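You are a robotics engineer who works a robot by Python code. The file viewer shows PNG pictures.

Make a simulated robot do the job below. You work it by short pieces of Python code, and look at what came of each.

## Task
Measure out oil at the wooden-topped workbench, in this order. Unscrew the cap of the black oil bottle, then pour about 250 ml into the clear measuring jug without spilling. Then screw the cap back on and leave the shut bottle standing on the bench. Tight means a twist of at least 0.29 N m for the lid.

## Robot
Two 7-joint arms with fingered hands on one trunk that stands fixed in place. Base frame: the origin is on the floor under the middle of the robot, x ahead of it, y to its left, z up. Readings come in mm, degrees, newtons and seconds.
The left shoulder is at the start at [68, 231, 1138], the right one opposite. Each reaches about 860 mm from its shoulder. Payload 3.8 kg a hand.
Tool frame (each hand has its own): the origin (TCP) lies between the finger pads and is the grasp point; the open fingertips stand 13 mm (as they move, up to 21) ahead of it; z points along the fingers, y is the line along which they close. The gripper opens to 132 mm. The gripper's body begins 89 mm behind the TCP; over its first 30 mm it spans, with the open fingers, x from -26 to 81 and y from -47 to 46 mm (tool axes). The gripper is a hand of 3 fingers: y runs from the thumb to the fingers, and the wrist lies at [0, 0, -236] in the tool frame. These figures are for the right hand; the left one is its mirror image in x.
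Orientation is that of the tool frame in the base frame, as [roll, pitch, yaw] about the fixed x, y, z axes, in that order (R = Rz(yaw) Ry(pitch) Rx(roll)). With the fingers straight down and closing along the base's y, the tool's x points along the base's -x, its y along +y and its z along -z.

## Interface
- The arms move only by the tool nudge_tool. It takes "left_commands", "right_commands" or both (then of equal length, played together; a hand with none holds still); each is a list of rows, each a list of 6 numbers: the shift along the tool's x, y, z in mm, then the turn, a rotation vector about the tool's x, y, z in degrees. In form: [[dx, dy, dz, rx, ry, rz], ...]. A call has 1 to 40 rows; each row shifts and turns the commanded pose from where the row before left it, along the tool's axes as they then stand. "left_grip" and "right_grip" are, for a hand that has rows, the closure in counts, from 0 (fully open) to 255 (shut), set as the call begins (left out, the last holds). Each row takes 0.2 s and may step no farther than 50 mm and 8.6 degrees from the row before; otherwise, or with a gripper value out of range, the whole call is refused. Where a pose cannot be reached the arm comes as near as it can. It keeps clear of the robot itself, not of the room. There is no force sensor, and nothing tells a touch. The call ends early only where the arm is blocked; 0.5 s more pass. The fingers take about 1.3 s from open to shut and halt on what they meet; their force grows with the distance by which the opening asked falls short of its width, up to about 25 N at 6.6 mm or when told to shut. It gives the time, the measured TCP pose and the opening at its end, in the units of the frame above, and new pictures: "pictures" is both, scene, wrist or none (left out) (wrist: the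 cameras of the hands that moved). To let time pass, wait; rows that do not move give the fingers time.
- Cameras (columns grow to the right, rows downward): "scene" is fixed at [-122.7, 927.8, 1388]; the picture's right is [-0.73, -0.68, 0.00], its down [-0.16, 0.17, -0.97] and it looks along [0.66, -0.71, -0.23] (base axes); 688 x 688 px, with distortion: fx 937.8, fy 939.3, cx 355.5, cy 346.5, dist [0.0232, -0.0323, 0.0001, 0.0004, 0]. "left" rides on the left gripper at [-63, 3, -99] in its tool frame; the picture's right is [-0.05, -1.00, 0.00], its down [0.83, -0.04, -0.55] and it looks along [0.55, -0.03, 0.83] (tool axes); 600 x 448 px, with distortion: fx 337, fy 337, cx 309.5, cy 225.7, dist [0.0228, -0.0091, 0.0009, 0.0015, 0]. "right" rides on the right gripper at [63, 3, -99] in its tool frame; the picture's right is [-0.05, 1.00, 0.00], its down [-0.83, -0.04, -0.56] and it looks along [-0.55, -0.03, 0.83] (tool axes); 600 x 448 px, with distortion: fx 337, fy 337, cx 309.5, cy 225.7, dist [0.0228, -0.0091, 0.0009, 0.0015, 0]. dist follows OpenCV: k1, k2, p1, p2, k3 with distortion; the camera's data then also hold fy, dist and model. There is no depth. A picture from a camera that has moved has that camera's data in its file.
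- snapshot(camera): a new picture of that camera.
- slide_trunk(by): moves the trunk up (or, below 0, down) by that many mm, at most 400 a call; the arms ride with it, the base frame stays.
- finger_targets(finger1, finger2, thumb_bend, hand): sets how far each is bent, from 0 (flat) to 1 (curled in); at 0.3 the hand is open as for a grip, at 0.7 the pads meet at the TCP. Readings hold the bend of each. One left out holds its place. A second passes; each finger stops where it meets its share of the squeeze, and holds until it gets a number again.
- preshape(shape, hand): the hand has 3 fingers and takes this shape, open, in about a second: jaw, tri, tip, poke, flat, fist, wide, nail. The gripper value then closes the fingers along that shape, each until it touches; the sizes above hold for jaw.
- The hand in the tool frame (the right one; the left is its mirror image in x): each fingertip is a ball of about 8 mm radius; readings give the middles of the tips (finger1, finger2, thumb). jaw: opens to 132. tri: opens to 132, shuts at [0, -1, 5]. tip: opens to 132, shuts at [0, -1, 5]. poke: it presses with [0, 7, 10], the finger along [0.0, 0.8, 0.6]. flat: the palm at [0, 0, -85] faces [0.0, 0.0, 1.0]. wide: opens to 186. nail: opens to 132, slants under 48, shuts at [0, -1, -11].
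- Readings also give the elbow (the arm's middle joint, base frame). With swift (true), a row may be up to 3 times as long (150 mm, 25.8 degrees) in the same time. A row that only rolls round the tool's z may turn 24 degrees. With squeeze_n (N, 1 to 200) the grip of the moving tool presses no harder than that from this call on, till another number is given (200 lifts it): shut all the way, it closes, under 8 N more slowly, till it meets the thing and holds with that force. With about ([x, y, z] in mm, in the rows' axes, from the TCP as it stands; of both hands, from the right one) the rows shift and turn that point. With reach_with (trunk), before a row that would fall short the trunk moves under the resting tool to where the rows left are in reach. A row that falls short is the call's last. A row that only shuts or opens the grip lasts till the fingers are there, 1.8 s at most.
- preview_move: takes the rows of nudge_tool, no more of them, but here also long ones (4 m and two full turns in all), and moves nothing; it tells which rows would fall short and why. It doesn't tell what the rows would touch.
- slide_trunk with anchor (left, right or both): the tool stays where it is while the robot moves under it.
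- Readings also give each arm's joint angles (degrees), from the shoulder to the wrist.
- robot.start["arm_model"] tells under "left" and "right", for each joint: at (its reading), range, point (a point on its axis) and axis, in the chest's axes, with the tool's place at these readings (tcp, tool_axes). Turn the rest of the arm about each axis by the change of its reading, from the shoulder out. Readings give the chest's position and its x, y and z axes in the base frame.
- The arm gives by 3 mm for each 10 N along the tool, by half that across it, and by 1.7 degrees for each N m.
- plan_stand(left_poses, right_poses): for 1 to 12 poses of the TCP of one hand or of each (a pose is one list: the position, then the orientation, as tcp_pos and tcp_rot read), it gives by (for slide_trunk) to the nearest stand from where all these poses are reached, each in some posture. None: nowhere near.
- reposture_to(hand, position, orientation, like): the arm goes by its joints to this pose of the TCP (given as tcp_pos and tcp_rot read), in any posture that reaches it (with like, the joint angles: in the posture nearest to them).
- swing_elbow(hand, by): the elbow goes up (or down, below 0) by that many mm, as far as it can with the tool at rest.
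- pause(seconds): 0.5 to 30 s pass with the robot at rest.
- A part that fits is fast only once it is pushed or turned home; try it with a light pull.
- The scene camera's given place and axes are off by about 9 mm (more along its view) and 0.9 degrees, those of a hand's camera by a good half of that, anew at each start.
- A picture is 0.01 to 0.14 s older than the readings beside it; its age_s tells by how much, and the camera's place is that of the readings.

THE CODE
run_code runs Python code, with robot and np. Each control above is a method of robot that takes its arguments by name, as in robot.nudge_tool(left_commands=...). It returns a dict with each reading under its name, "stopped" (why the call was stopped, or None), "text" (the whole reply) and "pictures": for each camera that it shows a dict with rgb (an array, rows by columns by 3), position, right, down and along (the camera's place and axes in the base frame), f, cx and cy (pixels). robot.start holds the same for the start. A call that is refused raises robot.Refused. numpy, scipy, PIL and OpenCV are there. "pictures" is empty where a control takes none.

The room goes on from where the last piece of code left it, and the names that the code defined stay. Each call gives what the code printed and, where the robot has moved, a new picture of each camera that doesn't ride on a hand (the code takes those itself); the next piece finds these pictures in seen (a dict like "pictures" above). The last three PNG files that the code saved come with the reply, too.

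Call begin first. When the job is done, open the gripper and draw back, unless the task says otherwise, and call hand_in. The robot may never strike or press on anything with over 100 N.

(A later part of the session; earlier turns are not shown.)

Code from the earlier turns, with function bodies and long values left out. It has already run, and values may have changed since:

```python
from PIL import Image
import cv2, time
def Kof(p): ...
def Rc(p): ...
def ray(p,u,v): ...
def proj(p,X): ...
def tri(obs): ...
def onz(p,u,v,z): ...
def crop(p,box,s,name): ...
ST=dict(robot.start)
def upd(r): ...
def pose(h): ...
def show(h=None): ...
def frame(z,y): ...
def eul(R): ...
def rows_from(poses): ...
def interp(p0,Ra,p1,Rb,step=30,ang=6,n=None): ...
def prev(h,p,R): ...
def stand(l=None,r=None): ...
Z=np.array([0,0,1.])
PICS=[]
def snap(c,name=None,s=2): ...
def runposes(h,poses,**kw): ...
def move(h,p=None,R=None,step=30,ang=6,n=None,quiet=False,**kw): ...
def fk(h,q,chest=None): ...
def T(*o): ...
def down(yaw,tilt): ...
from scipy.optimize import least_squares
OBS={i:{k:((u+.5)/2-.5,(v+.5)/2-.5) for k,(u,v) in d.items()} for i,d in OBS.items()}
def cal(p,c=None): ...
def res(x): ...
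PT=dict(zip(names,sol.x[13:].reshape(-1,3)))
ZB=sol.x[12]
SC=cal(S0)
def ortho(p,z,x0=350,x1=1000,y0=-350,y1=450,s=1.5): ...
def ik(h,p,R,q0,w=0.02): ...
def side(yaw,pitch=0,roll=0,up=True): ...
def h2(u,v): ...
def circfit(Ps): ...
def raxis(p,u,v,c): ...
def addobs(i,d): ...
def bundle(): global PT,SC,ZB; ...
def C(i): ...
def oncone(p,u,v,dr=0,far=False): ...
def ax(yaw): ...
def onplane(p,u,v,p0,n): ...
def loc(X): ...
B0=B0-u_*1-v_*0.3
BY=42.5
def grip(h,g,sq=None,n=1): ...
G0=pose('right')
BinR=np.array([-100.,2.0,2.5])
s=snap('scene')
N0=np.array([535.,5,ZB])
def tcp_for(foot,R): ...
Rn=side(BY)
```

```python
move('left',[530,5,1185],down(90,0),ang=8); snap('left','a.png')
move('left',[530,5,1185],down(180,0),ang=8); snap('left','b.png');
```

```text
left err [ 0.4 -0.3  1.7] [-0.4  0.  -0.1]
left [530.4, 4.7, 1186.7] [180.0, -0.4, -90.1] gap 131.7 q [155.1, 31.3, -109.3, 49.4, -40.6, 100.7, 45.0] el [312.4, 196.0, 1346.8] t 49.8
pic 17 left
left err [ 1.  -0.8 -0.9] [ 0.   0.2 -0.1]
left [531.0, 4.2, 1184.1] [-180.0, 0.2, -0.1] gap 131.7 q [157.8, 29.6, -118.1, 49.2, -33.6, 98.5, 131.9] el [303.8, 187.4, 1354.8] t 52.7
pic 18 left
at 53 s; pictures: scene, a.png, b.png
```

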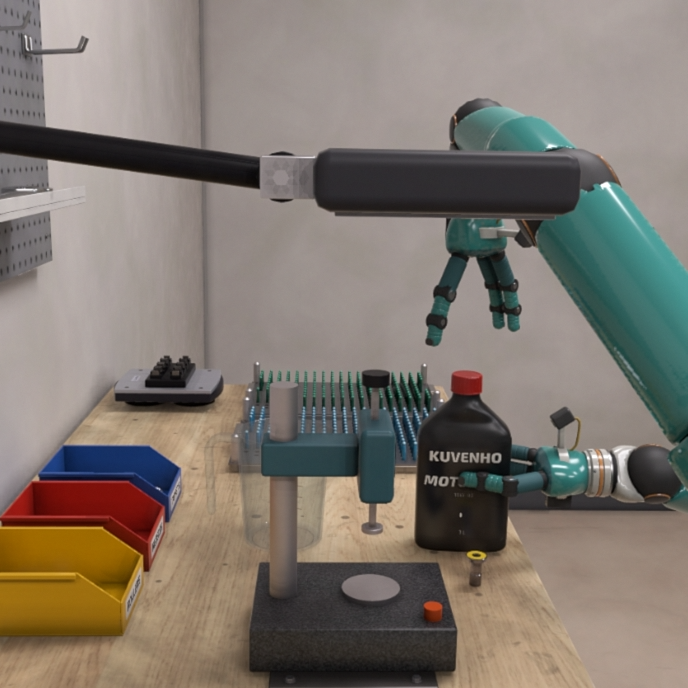

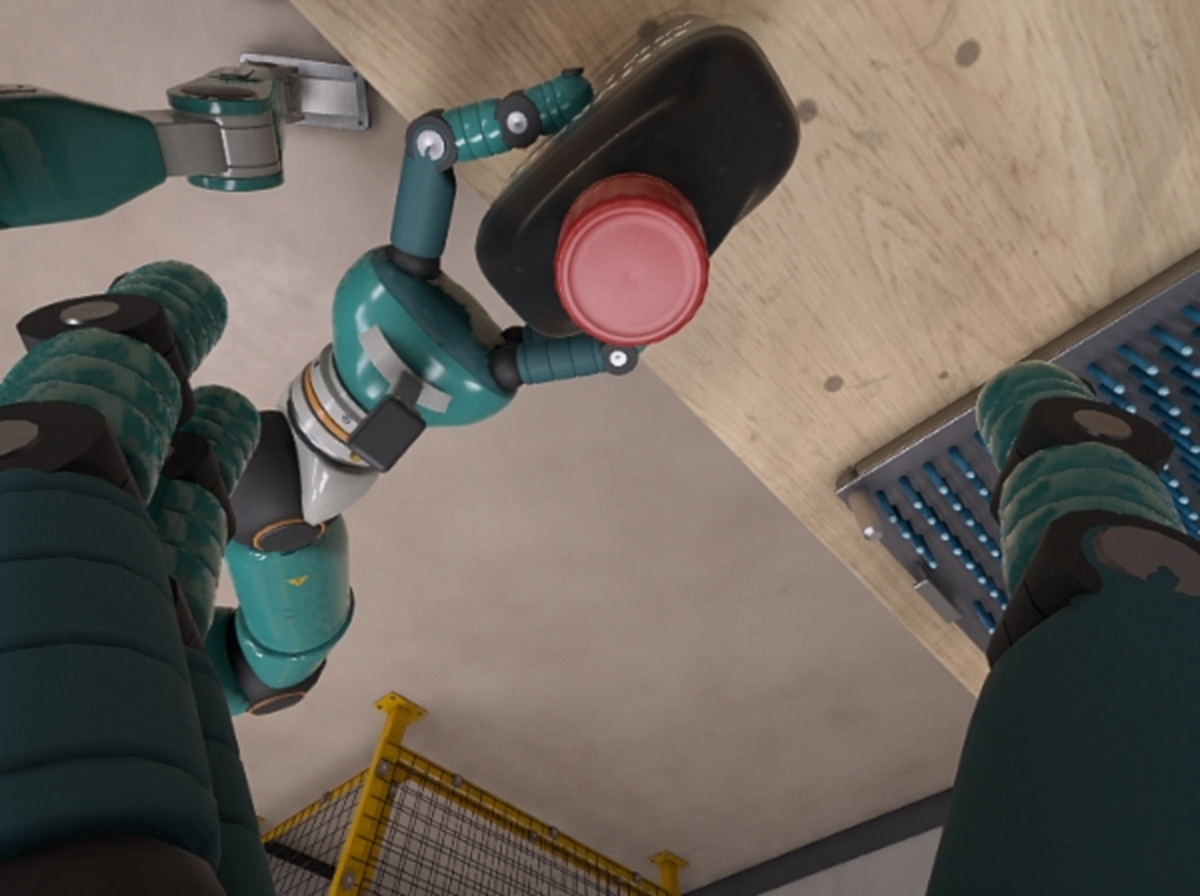

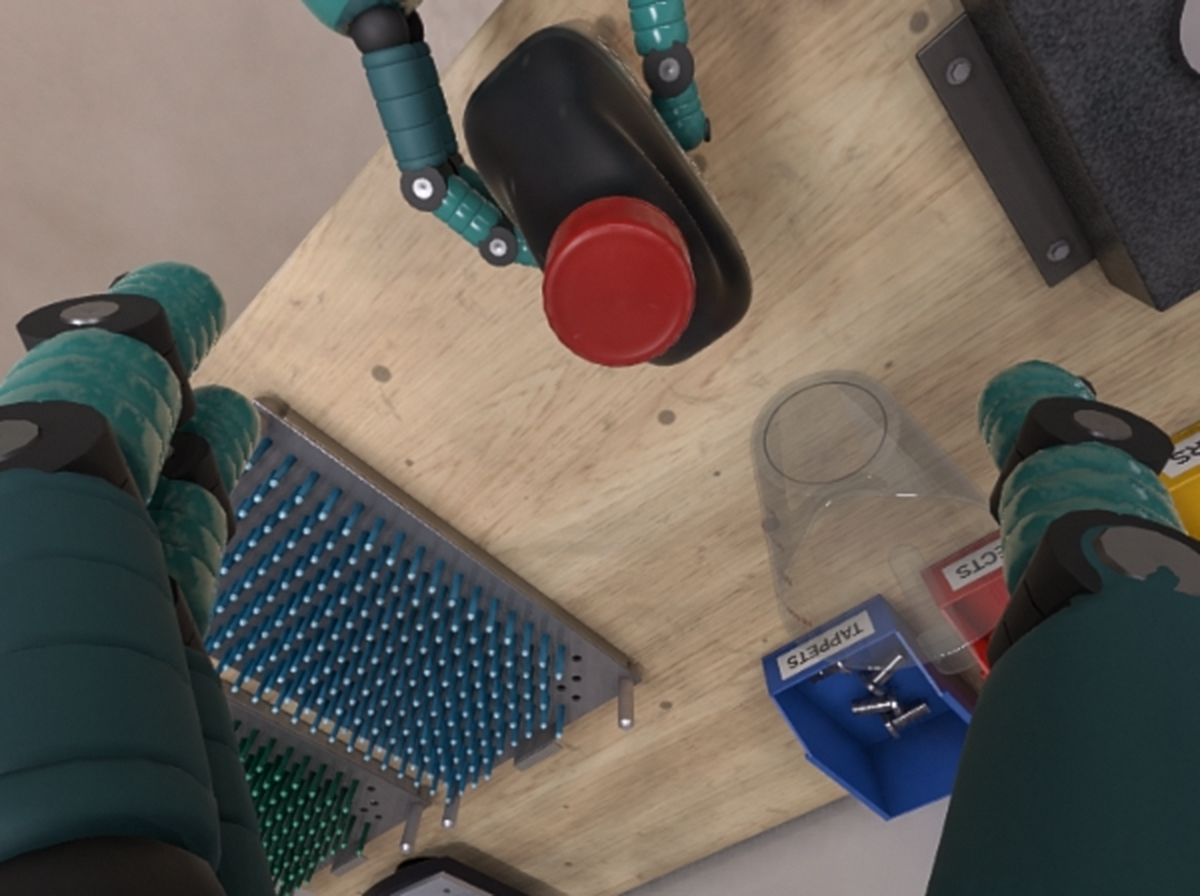

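```python
addobs(16,dict(k3=(392,100),k4=(269,147),k9=(211,213),k7=(646,332),s1=(616,364),s2=(496,460),bolt=(693,258),disc=(656,515),k11=(335,452),knob=(681,854)))
addobs(17,dict(k4=(967,53),k3=(806,110),k6=(833,383),k8=(943,376),pin=(870,533)))
addobs(18,dict(k7=(919,21),s1=(958,70),s2=(1058,250),k10=(888,365),k4=(667,417),k9=(717,473),k6=(380,373),k8=(409,463),bb=(888,819)))
OBS[5].pop('cap')
bundle()
def redmask(p,seed,thr=0.27):
    im=p['rgb'].astype(np.float32);im=cv2.resize(im,None,fx=4,fy=4,interpolation=cv2.INTER_CUBIC)
    m=((im[...,0]-im[...,1])>thr*im[...,0]+5)&(im[...,0]>50)
    n,lab=cv2.connectedComponents(m.astype(np.uint8));l=lab[int(seed[1]*4),int(seed[0]*4)]
    cs,_=cv2.findContours((lab==l).astype(np.uint8),cv2.RETR_EXTERNAL,cv2.CHAIN_APPROX_NONE)
    return (max(cs,key=len)[:,0,:]+.5)/4-.5
def rays(p,uv):
    n=cv2.undistortPoints(np.array(uv,float).reshape(-1,1,2),Kof(p),np.array(p['dist'],float))[:,0]
    d=np.c_[n,np.ones(len(n))]@Rc(p).T;return d/np.linalg.norm(d,axis=1,keepdims=True)
def cylres(p,uv,c,r,z0,z1):
    d=rays(p,uv);o=p['position'];zs=np.linspace(z0,z1,30)
    t=(zs[None]-o[2])/d[:,2:3];X=o[:2]+t[...,None]*d[:,None,:2]
    return np.linalg.norm(X-c,axis=2).min(1)-r
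cont={i:redmask(PICS[i],s)[::6] for i,s in {16:(247,87),17:(316,100),18:(310,148)}.items()}
def f(x): return np.concatenate([cylres(C(i),uv,x[:2],x[2],x[3],x[4]) for i,uv in cont.items()])
s=least_squares(f,[535,5,19,1104,1124],loss='soft_l1',f_scale=.3);print(s.x,np.std(s.fun))
for i,uv in cont.items():
    print(i,least_squares(lambda c:cylres(C(i),uv,c,*s.x[2:]),s.x[:2],loss='soft_l1',f_scale=.3).x)
CAPC=s.x.copy()
pr,Rr=pose('right');print('from right hand',pr+Rr.apply(BinR+[224,0,0]))
sc=snap('scene');print(proj(SC,[*s.x[:2],s.x[4]-10]), redmask(sc,(467,383)).mean(0))
```

```text
[1.07, 0.66, 7.27, -0.1, 0.43, -0.41, 1.48, 2.97, -0.59, -0.19, -0.0, 0.02, 5.26, -6.5, -10.85, 1.52, 0.29, -0.97, 901.07] rms 5.215960587866027 max 99.0957061223682
0 [0.24, 0.02, 0.33, 0.02, -0.0, 0.03] 0.5
1 [-0.56, 0.0, 0.16, -0.01, -0.04, -0.07] 1.1
2 [0.03, -0.04, -0.04, -0.02, 0.04, 0.09] 0.2
3 [-0.14, 0.01, 0.22, -0.06, 0.02, -0.01] 0.6
4 [0.05, 0.04, -0.16, 0.09, -0.14, 0.03] 0.9
5 [-0.1, -0.01, -0.29, -0.0, 0.0, -0.1] 0.4
6 [-0.12, -0.13, -0.1, 0.11, 0.02, 0.04] 0.4
7 [0.93, 0.25, -0.36, 0.02, 0.19, 0.05] 0.7
8 [0.02, -0.04, 0.12, -0.04, -0.01, -0.04] 0.5
9 [-0.16, 0.29, -0.16, -0.09, -0.02, 0.03] 0.4
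10 [0.1, -0.41, 0.4, -0.01, 0.0, -0.09] 0.4
16 [0.23, 0.2, 0.1, -0.18, 0.04, 0.06] 39.6
17 [-0.3, -0.01, -0.05, -0.01, -0.09, -0.1] 1.2
18 [0.09, -0.13, -0.07, 0.18, 0.04, 0.03] 0.4
[ 535.     5.6   20.2 1100.9 1120.8] 0.4858520723922954
16 [535.2   4.9]
17 [534.8   5.5]
18 [535.1   6.2]
from right hand [ 531.9    4.8 1125.1]
pic 19 scene
[[465.6 385.4]] [466.5 382.6]
at 53 s; pictures: none, as the robot has not moved
```

```python
e=proj(C(16),[PT[k] for k in OBS[16]])-np.array(list(OBS[16].values()))
for k,x in zip(list(OBS[16]),e):
    if np.abs(x).max()>4: print('drop',k,x);del OBS[16][k]
bundle()
s=least_squares(f,[535,5,19,1104,1124],loss='soft_l1',f_scale=.3);print(s.x,np.std(s.fun));CAPC=s.x.copy()
for i,uv in cont.items():
    print(i,least_squares(lambda c:cylres(C(i),uv,c,*s.x[2:]),s.x[:2],loss='soft_l1',f_scale=.3).x)
print('top centre',tri([(C(16),*h2(494,175)),(C(17),*h2(633,275)),(C(18),*h2(619,296))]))
r=upd(robot.preshape(shape='tri',hand='left'));print(r['text'])
```

```text
drop k11 [-2.2 39.6]
[1.04, 0.62, 7.29, -0.11, 0.43, -0.41, 0.6, 4.01, -0.35, -0.05, 0.1, 0.03, 5.77, -7.37, -10.62, 1.49, 0.26, -0.96, 901.13] rms 0.5986315465014014 max 3.1309697551958493
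0 [0.26, 0.02, 0.37, 0.02, -0.0, 0.03] 0.5
1 [-0.6, -0.0, 0.17, -0.01, -0.04, -0.07] 1.0
2 [0.03, -0.03, -0.03, -0.02, 0.04, 0.09] 0.2
3 [-0.14, 0.03, 0.17, -0.06, 0.02, -0.01] 0.7
4 [0.05, -0.02, -0.17, 0.08, -0.15, 0.03] 0.9
5 [-0.13, 0.03, -0.31, -0.0, 0.0, -0.08] 0.4
6 [-0.11, -0.13, -0.09, 0.11, 0.02, 0.04] 0.5
7 [0.97, 0.25, -0.37, 0.02, 0.19, 0.04] 0.7
8 [0.05, -0.05, 0.12, -0.04, -0.01, -0.04] 0.5
9 [-0.16, 0.29, -0.15, -0.09, -0.02, 0.03] 0.4
10 [0.1, -0.41, 0.4, -0.0, 0.0, -0.09] 0.3
16 [0.22, 0.42, 0.14, -0.13, 0.06, 0.05] 0.6
17 [-0.27, -0.03, -0.02, -0.01, -0.1, -0.1] 1.3
18 [0.05, -0.28, -0.13, 0.15, 0.03, 0.03] 0.4
[ 534.8    5.5   20.  1102.9 1123. ] 0.4634548907105825
16 [535.3   5. ]
17 [534.3   5.6]
18 [534.9   5.6]
top centre (array([ 535.2,    5.4, 1122.6]), [0.4, 0.3, 0.4])
time_s: 53.6
left_tcp_pos: [531.3, 4.3, 1183.7]
left_tcp_rot: [-180.0, 0.2, -0.1]
left_finger_gap: 131.7
left_shape: tri
left_bend: [0.3, 0.3, 0.3]
left_fingertips: [[-12.3, 74.3, 5.9], [13.0, 73.8, 4.7], [0.4, -74.8, 4.2]]
left_joint angles: [157.8, 29.5, -118.1, 49.1, -33.6, 98.5, 132.0]
left_elbow: [303.8, 187.4, 1354.8]
right_tcp_pos: [528.9, 4.2, 1001.1]
right_tcp_rot: [98.8, -89.8, 124.1]
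right_finger_gap: 51.5
right_shape: jaw
right_bend: [0.53, 0.53, 0.56]
right_fingertips: [[12.0, 36.2, 5.6], [-12.3, 35.8, 5.1], [0.3, -31.3, 4.6]]
right_joint angles: [51.7, 45.3, -37.4, 129.2, 1.0, -36.1, 140.8]
right_elbow: [247.5, -420.3, 904.6]
trunk travel left (down, up): [-410.0, 71.0]
chest position: [30.6, -0.1, 1111.8]
chest axes: [[0.9247, 0.0, -0.3806], [0.0, 1.0, 0.0], [0.3806, 0.0, 0.9247]]
at 54 s; pictures: scene
```

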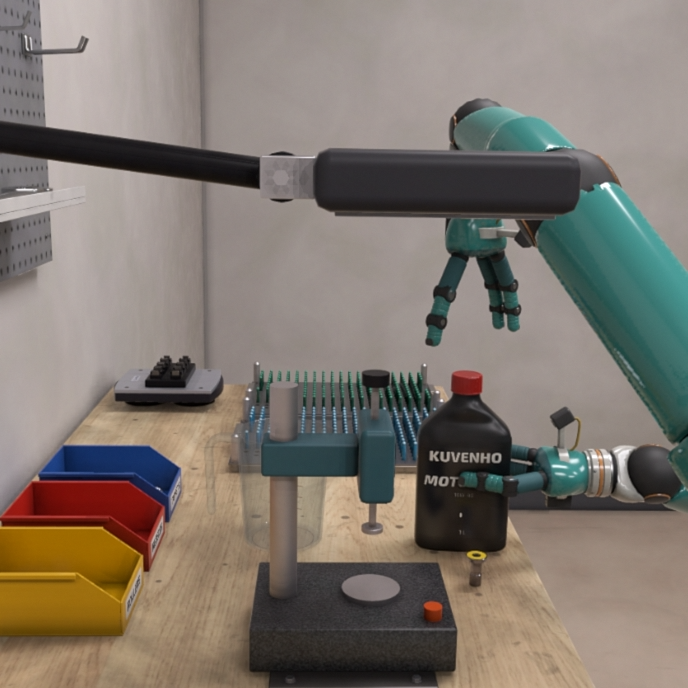

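```python
upd(robot.preshape(shape='jaw',hand='left'))
def spin(h,deg,dz=0,step=10,**kw):
    n=max(1,int(np.ceil(abs(deg)/step)))
    rows=[[0,0,-dz/n,0,0,-deg/n]]*n   # deg>0: anticlockwise seen from above, dz>0: up
    for i in range(0,n,40):
        r=upd(robot.nudge_tool(**{h+'_commands':rows[i:i+40]},**kw))
        if r['stopped']:break
    show(h);return r
spin('left',-280,step=14,left_grip=110)
CP=np.array([535,5.4,1118.])
move('left',CP+Z*30,down(-100,0),step=10)
move('left',CP,down(-100,0),step=6)
p=snap('left','a.png');print(proj(cal(p),[535,5.4,1123])*2)
s=snap('scene');crop(s,(400,310,540,450),6,'b.png')
```

```text
left [531.2, 4.5, 1184.2] [-179.7, -0.5, 79.8] gap 77.5 q [144.7, 31.9, -82.2, 48.9, -62.9, 110.5, -137.6] el [343.1, 202.8, 1307.3] t 58.8
left err [-0.6 -1.2  0.5] [-0.3  0.2 -0.2]
left [534.4, 4.2, 1148.5] [-179.9, 0.3, 79.8] gap 77.5 q [141.0, 34.7, -82.0, 56.7, -63.5, 105.7, -134.2] el [356.6, 225.5, 1292.1] t 60.0
left err [0.5 1.  0.7] [-0.4 -0.1  0.4]
left [535.5, 6.4, 1118.7] [179.8, 0.4, 80.4] gap 77.5 q [138.2, 36.7, -82.5, 62.9, -64.3, 101.6, -131.3] el [359.4, 237.7, 1281.4] t 61.7
pic 20 left
[[625.5 414.8]]
pic 21 scene
at 62 s; pictures: scene, a.png, b.png
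```

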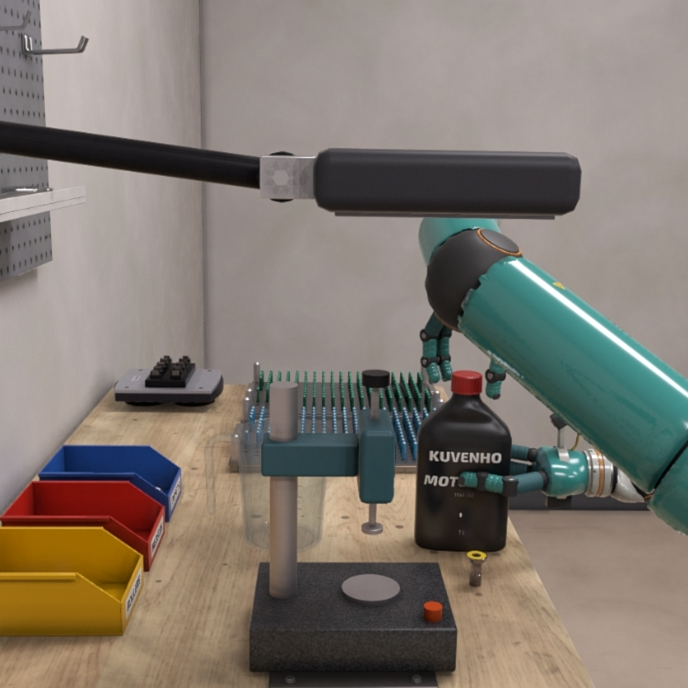

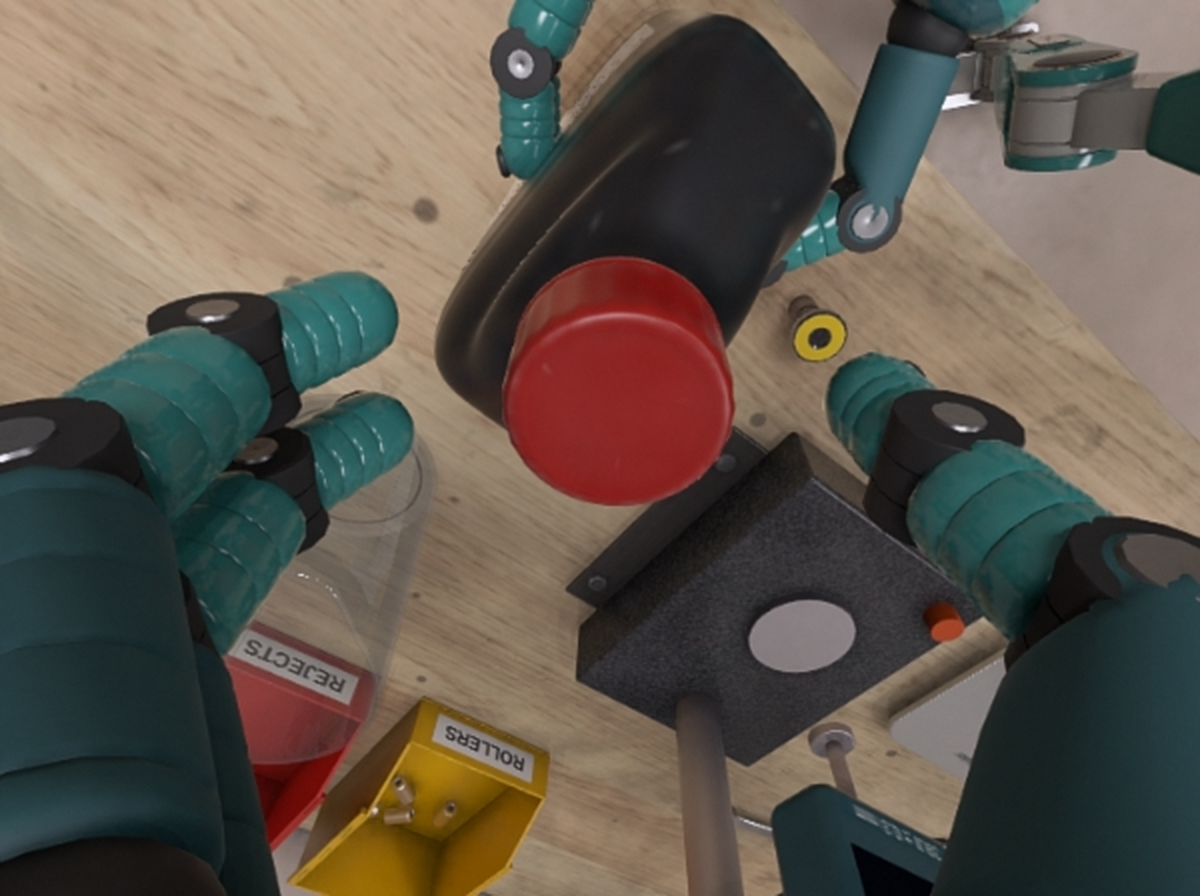

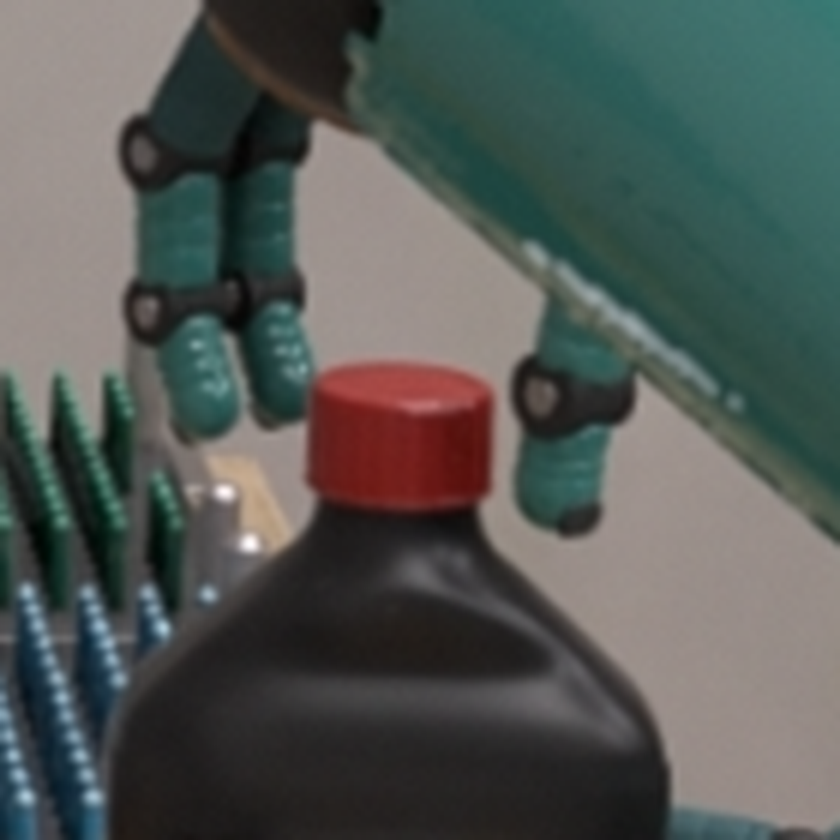

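```python
grip('left',255,6,1);grip('left',255,200,3);show('left')
def capcrop(p,name=None):
    im=Image.fromarray(p['rgb']).crop((220,100,400,280)).resize((720,720),Image.LANCZOS)
    a=np.array(im).astype(float);a=np.clip((a-[60,0,0])*[1.8,2.5,2.5],0,255).astype(np.uint8)
    if name:Image.fromarray(a).save(name)
    return a
p0=snap('left','a.png');CAPIN=p0;LG0=pose('left')
spin('left',40,dz=0.3,step=5);show('right')
p1=snap('left','b.png')
Image.fromarray(np.hstack([capcrop(p0),capcrop(p1)])).save('c.png')
```

```text
left gap 31.5 [0.61, 0.61, 0.59] [[-12.9, 22.9, 6.1], [12.4, 22.8, 5.4], [-0.3, -27.2, 3.8]]
left gap 30.7 [0.61, 0.62, 0.6] [[-11.9, 22.9, 4.9], [11.9, 20.4, 5.8], [0.2, -25.9, 4.0]]
left [535.7, 6.4, 1118.2] [179.8, 0.4, 80.4] gap 30.7 q [138.2, 36.8, -82.5, 63.0, -64.3, 101.6, -131.3] el [360.8, 238.3, 1281.3] t 64.5
pic 22 left
left [534.1, 6.7, 1119.0] [179.8, 0.3, 120.5] gap 30.7 q [141.0, 36.9, -87.9, 63.1, -60.5, 99.1, -92.6] el [355.3, 239.7, 1294.0] t 66.5
right [530.1, 2.3, 1001.3] [169.8, -89.8, 52.2] gap 51.2 q [52.0, 44.8, -37.4, 129.7, 0.4, -37.7, 141.1] el [246.4, -417.1, 901.8] t 66.5
pic 23 left
at 66 s; pictures: scene, a.png, b.png, c.png
```

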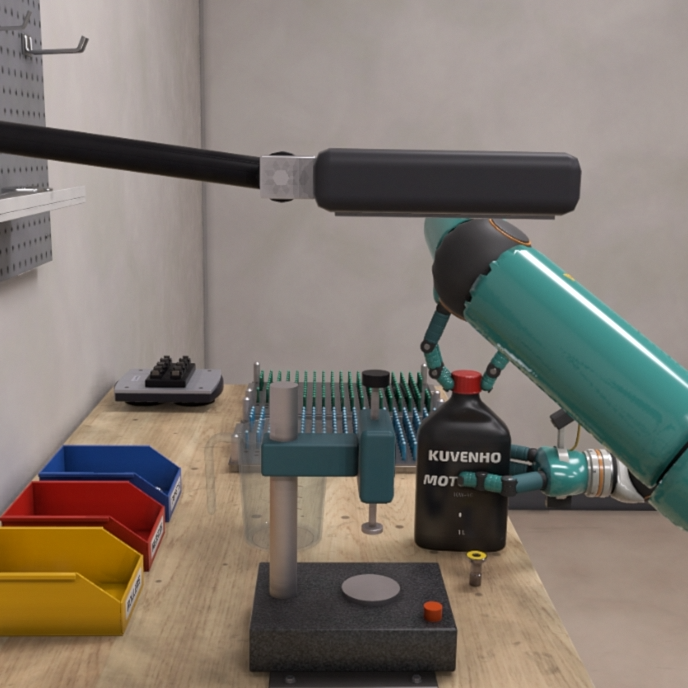

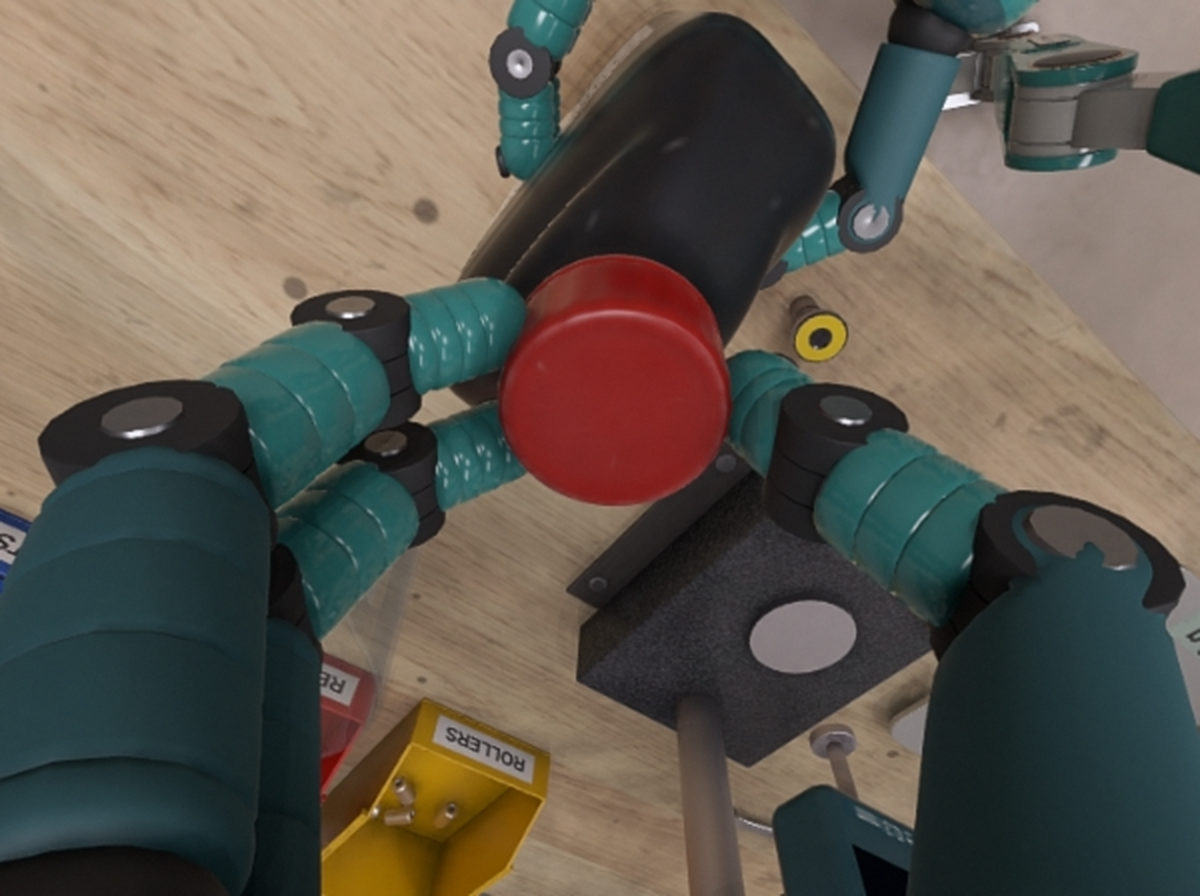

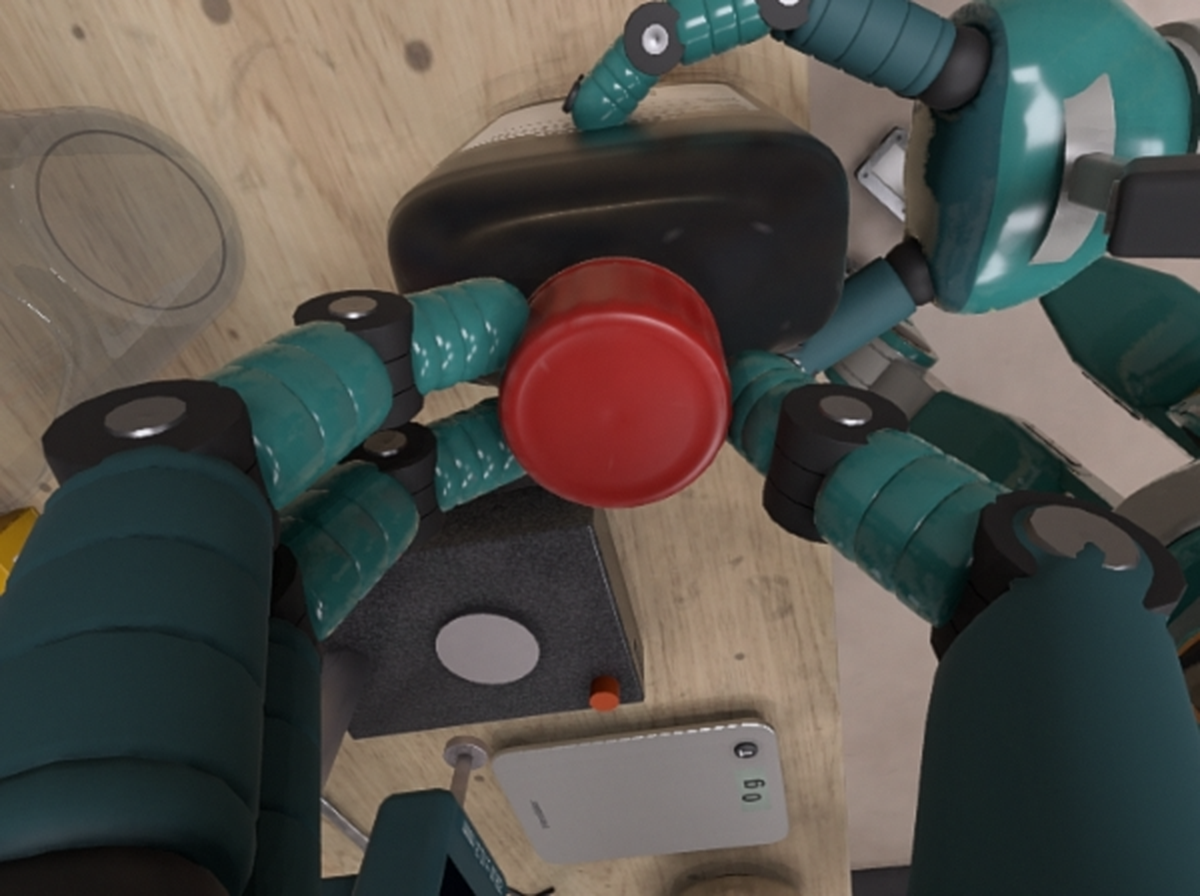

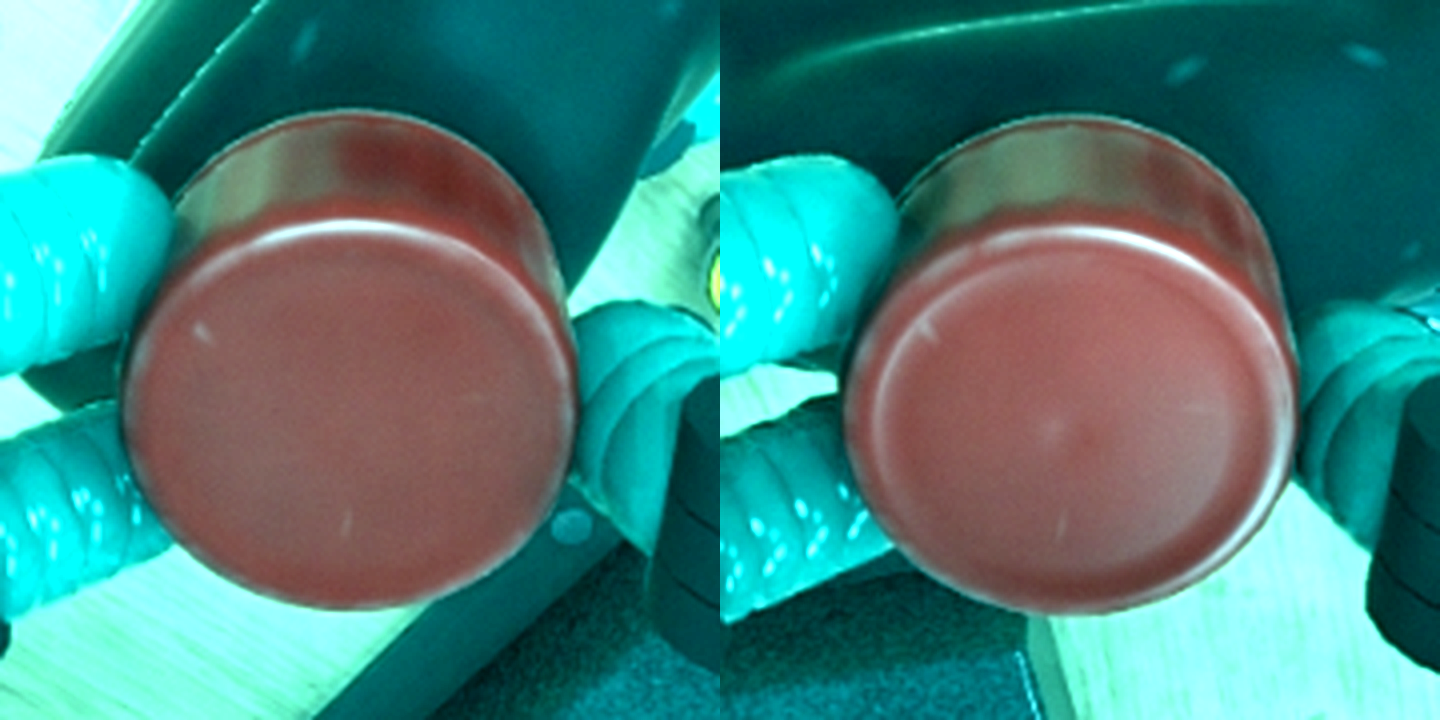

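```python
spin('left',120,dz=1.0,step=8);p1=snap('left')
spin('left',130,dz=1.1,step=8);p2=snap('left','b.png');show('right')
Image.fromarray(np.hstack([capcrop(p1),capcrop(p2)])).save('c.png')
s=snap('scene');crop(s,(400,310,540,450),6,'a.png')
```

```text
left [535.4, 5.6, 1120.7] [-179.8, 0.1, -119.6] gap 30.7 q [149.9, 35.7, -105.4, 62.3, -46.8, 92.2, 21.6] el [331.8, 221.7, 1324.1] t 69.8
pic 24 left
left [535.5, 6.6, 1122.0] [179.7, 0.0, 10.7] gap 30.7 q [155.7, 32.9, -119.2, 61.9, -35.2, 87.2, 146.1] el [314.5, 208.6, 1349.1] t 73.7
pic 25 left
right [530.3, 3.1, 1000.0] [112.2, -89.7, 110.4] gap 51.3 q [52.1, 45.3, -37.6, 129.3, 0.9, -36.7, 140.9] el [245.3, -416.0, 906.7] t 73.7
pic 26 scene
at 74 s; pictures: scene, b.png, c.png, a.png
```

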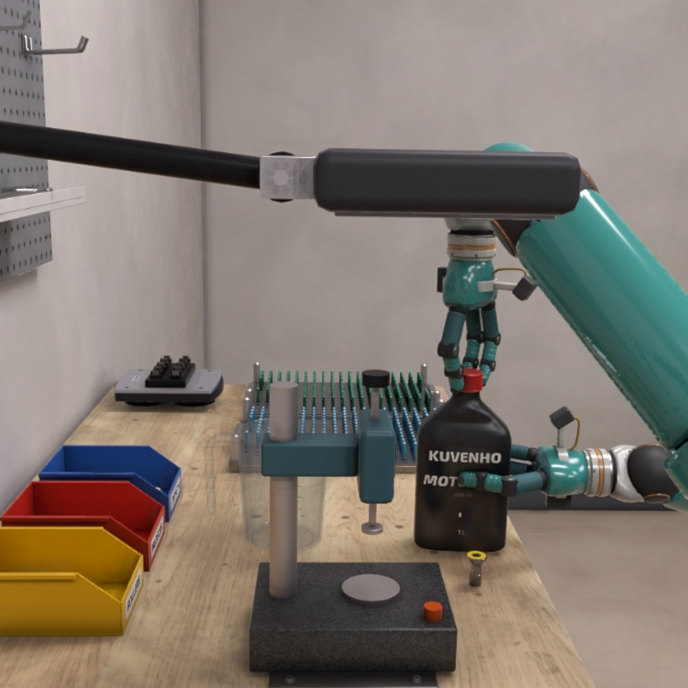

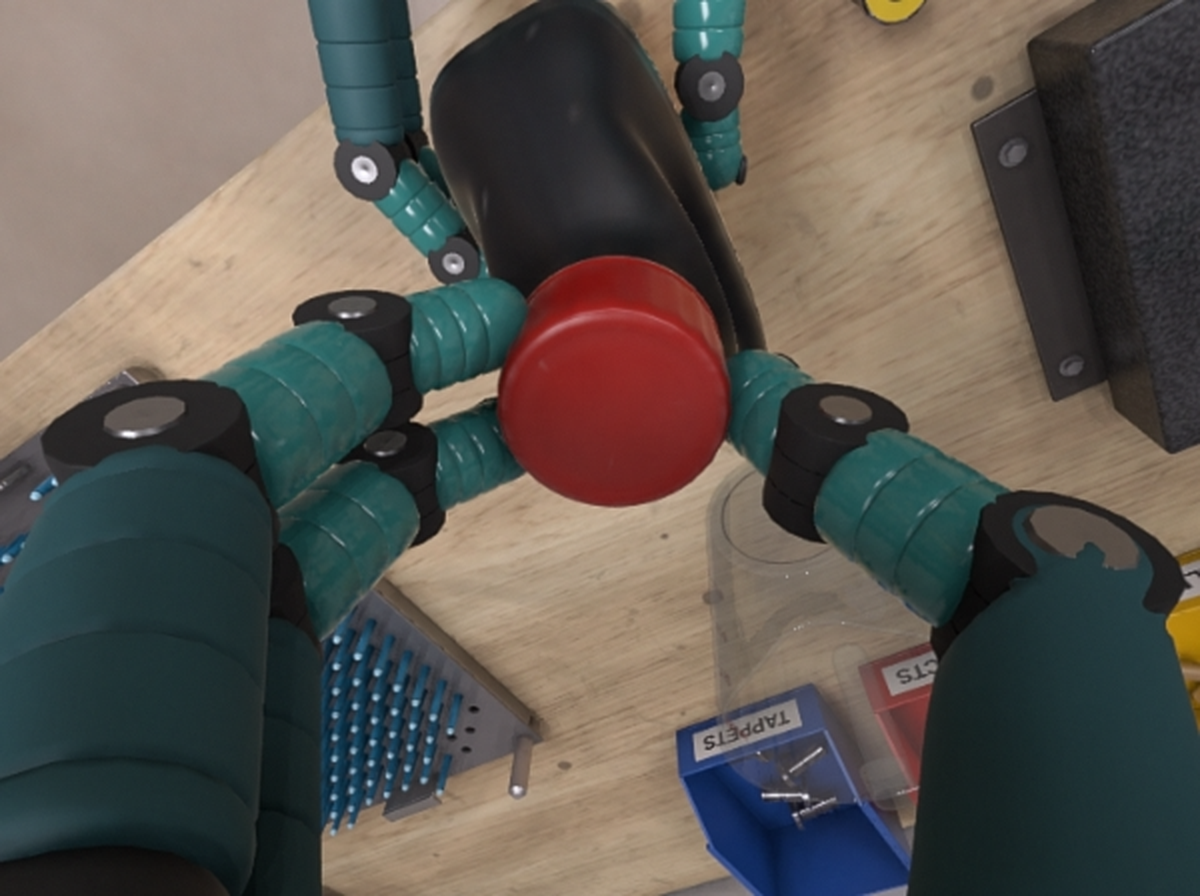

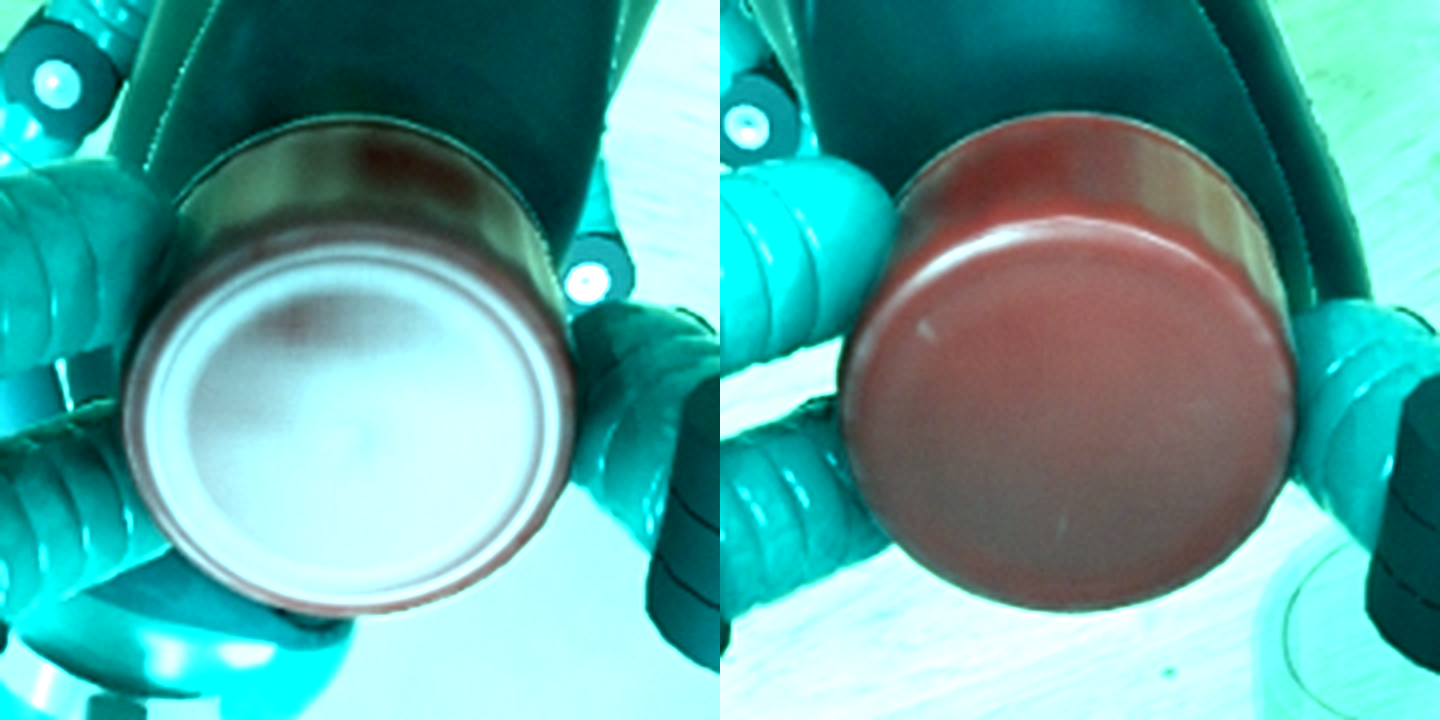

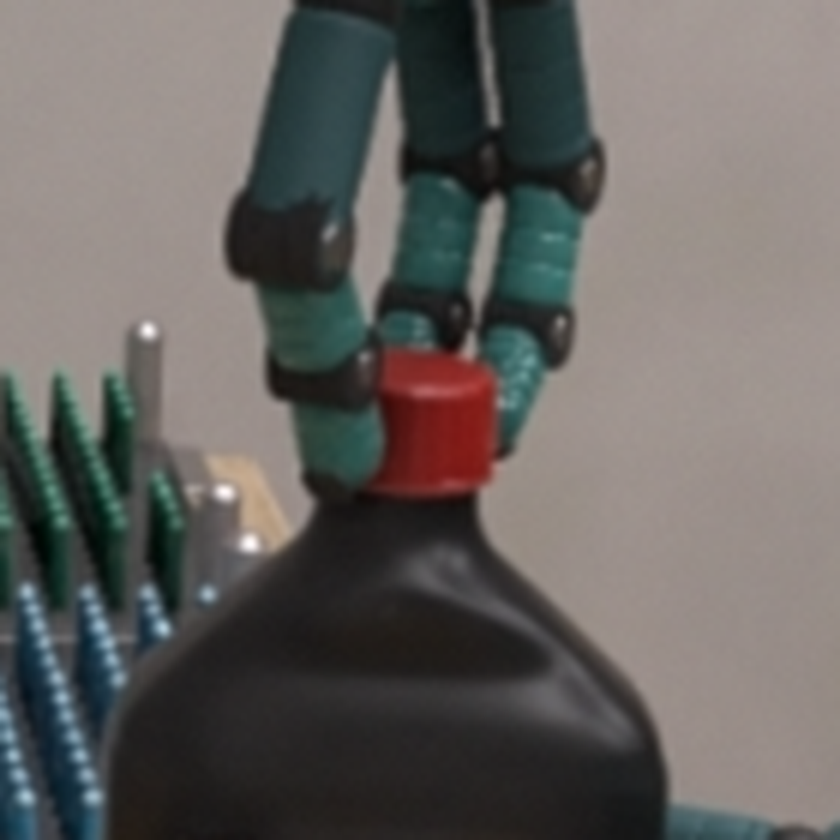

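```python
LTOP=pose('left')
sA=s
spin('left',0,dz=2);spin('left',0,dz=2);show('right')
p3=snap('left');s=snap('scene')
Image.fromarray(np.hstack([capcrop(p2),capcrop(p3)])).save('c.png')
def scrop(s,box=(430,340,510,440),k=8): return np.array(Image.fromarray(s['rgb']).crop(box).resize(((box[2]-box[0])*k,(box[3]-box[1])*k),Image.LANCZOS))
Image.fromarray(np.hstack([scrop(sA),scrop(s)])).save('a.png')
```

```text
left [535.2, 5.6, 1124.4] [179.7, 0.0, 10.6] gap 30.7 q [155.8, 33.0, -119.1, 61.7, -35.2, 87.5, 145.9] el [311.5, 209.8, 1349.0] t 74.4
left [535.3, 6.4, 1126.6] [179.6, 0.0, 10.4] gap 30.7 q [155.8, 32.8, -119.1, 61.3, -35.2, 87.8, 145.7] el [313.0, 205.7, 1345.7] t 74.9
right [530.2, 3.0, 999.9] [111.4, -89.4, 111.2] gap 51.3 q [52.1, 45.3, -37.6, 129.4, 0.9, -36.8, 140.9] el [245.3, -416.0, 906.7] t 74.9
pic 27 left
pic 28 scene
at 75 s; pictures: scene, c.png, a.png
```

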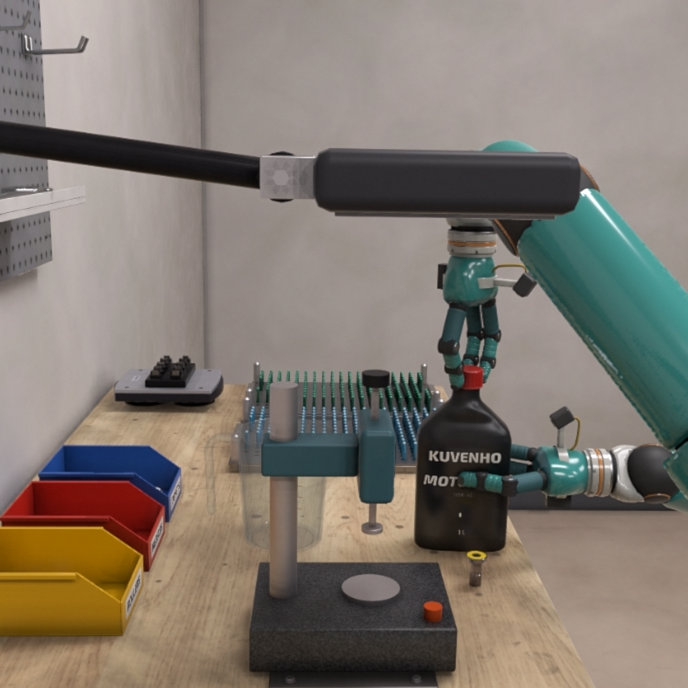

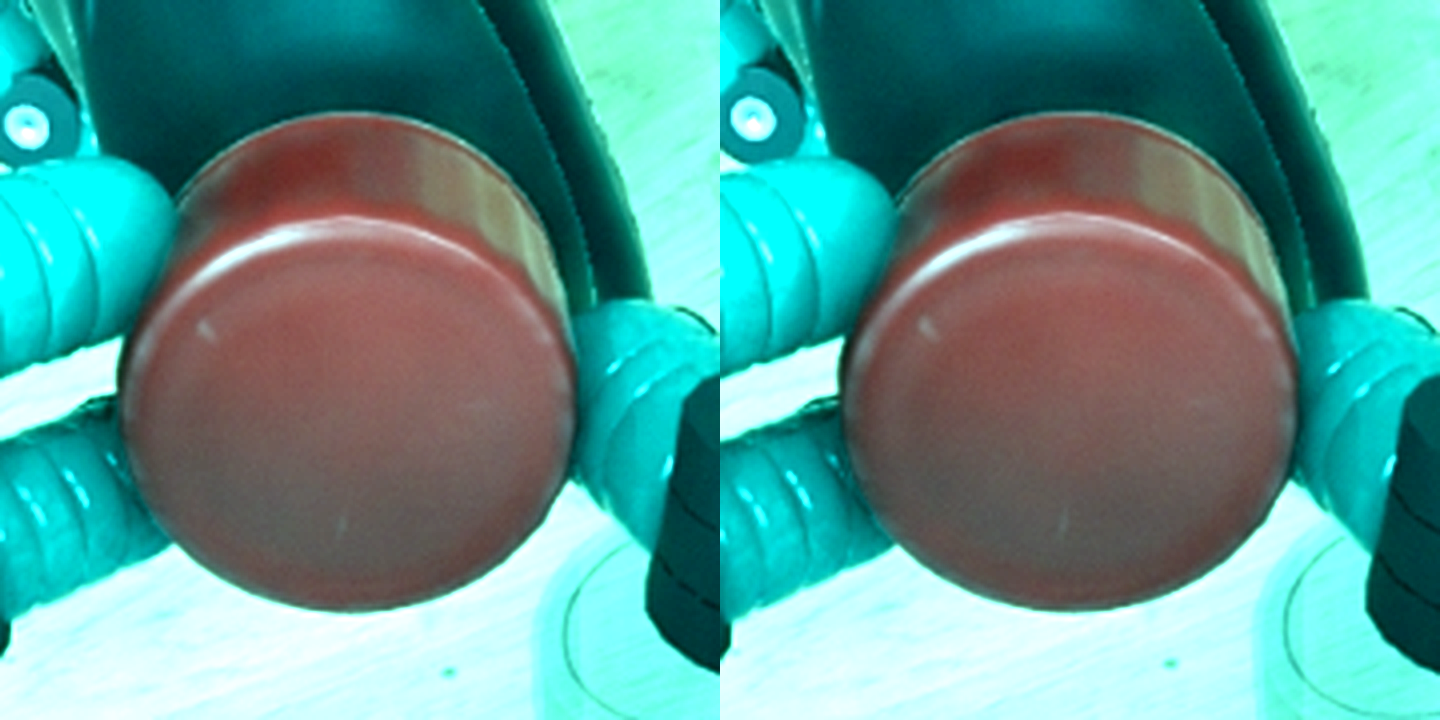

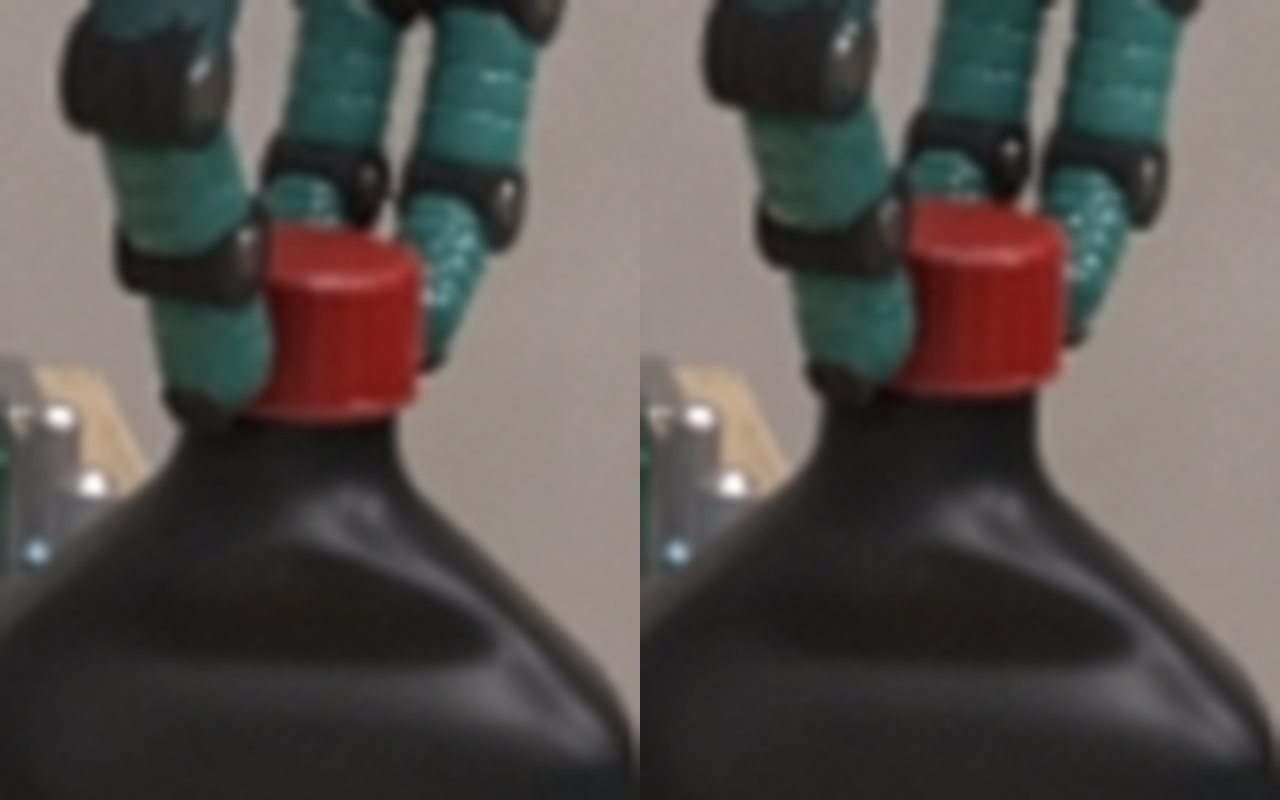

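```python
upd(robot.nudge_tool(left_commands=[[0,0,-4,0,0,0]]*7));show('left')
pA=snap('left');sB=snap('scene');REF_up=(pA,sB,pose('left'),pose('right'))
Image.fromarray(scrop(sB,(420,310,520,440),7)).save('a.png')
# camera straight over the mouth
pl,Rl=pose('left')
move('left',np.array([535,5.4,1175.])+Rl.apply([40,0,0]),step=12)
pB=snap('left','b.png')
```

```text
left [534.6, 6.3, 1154.9] [179.6, 0.0, 10.4] gap 30.7 q [156.7, 31.7, -118.3, 55.8, -34.7, 92.7, 144.2] el [310.3, 197.5, 1349.5] t 76.8
pic 29 left
pic 30 scene
left err [ 1.1 -0.2  0.1] [0. 0. 0.]
left [575.4, 12.4, 1175.1] [179.6, 0.0, 10.4] gap 30.7 q [150.5, 22.6, -118.1, 29.6, -36.1, 104.4, 134.1] el [328.7, 151.2, 1313.1] t 78.0
pic 31 left
at 78 s; pictures: scene, a.png, b.png
```

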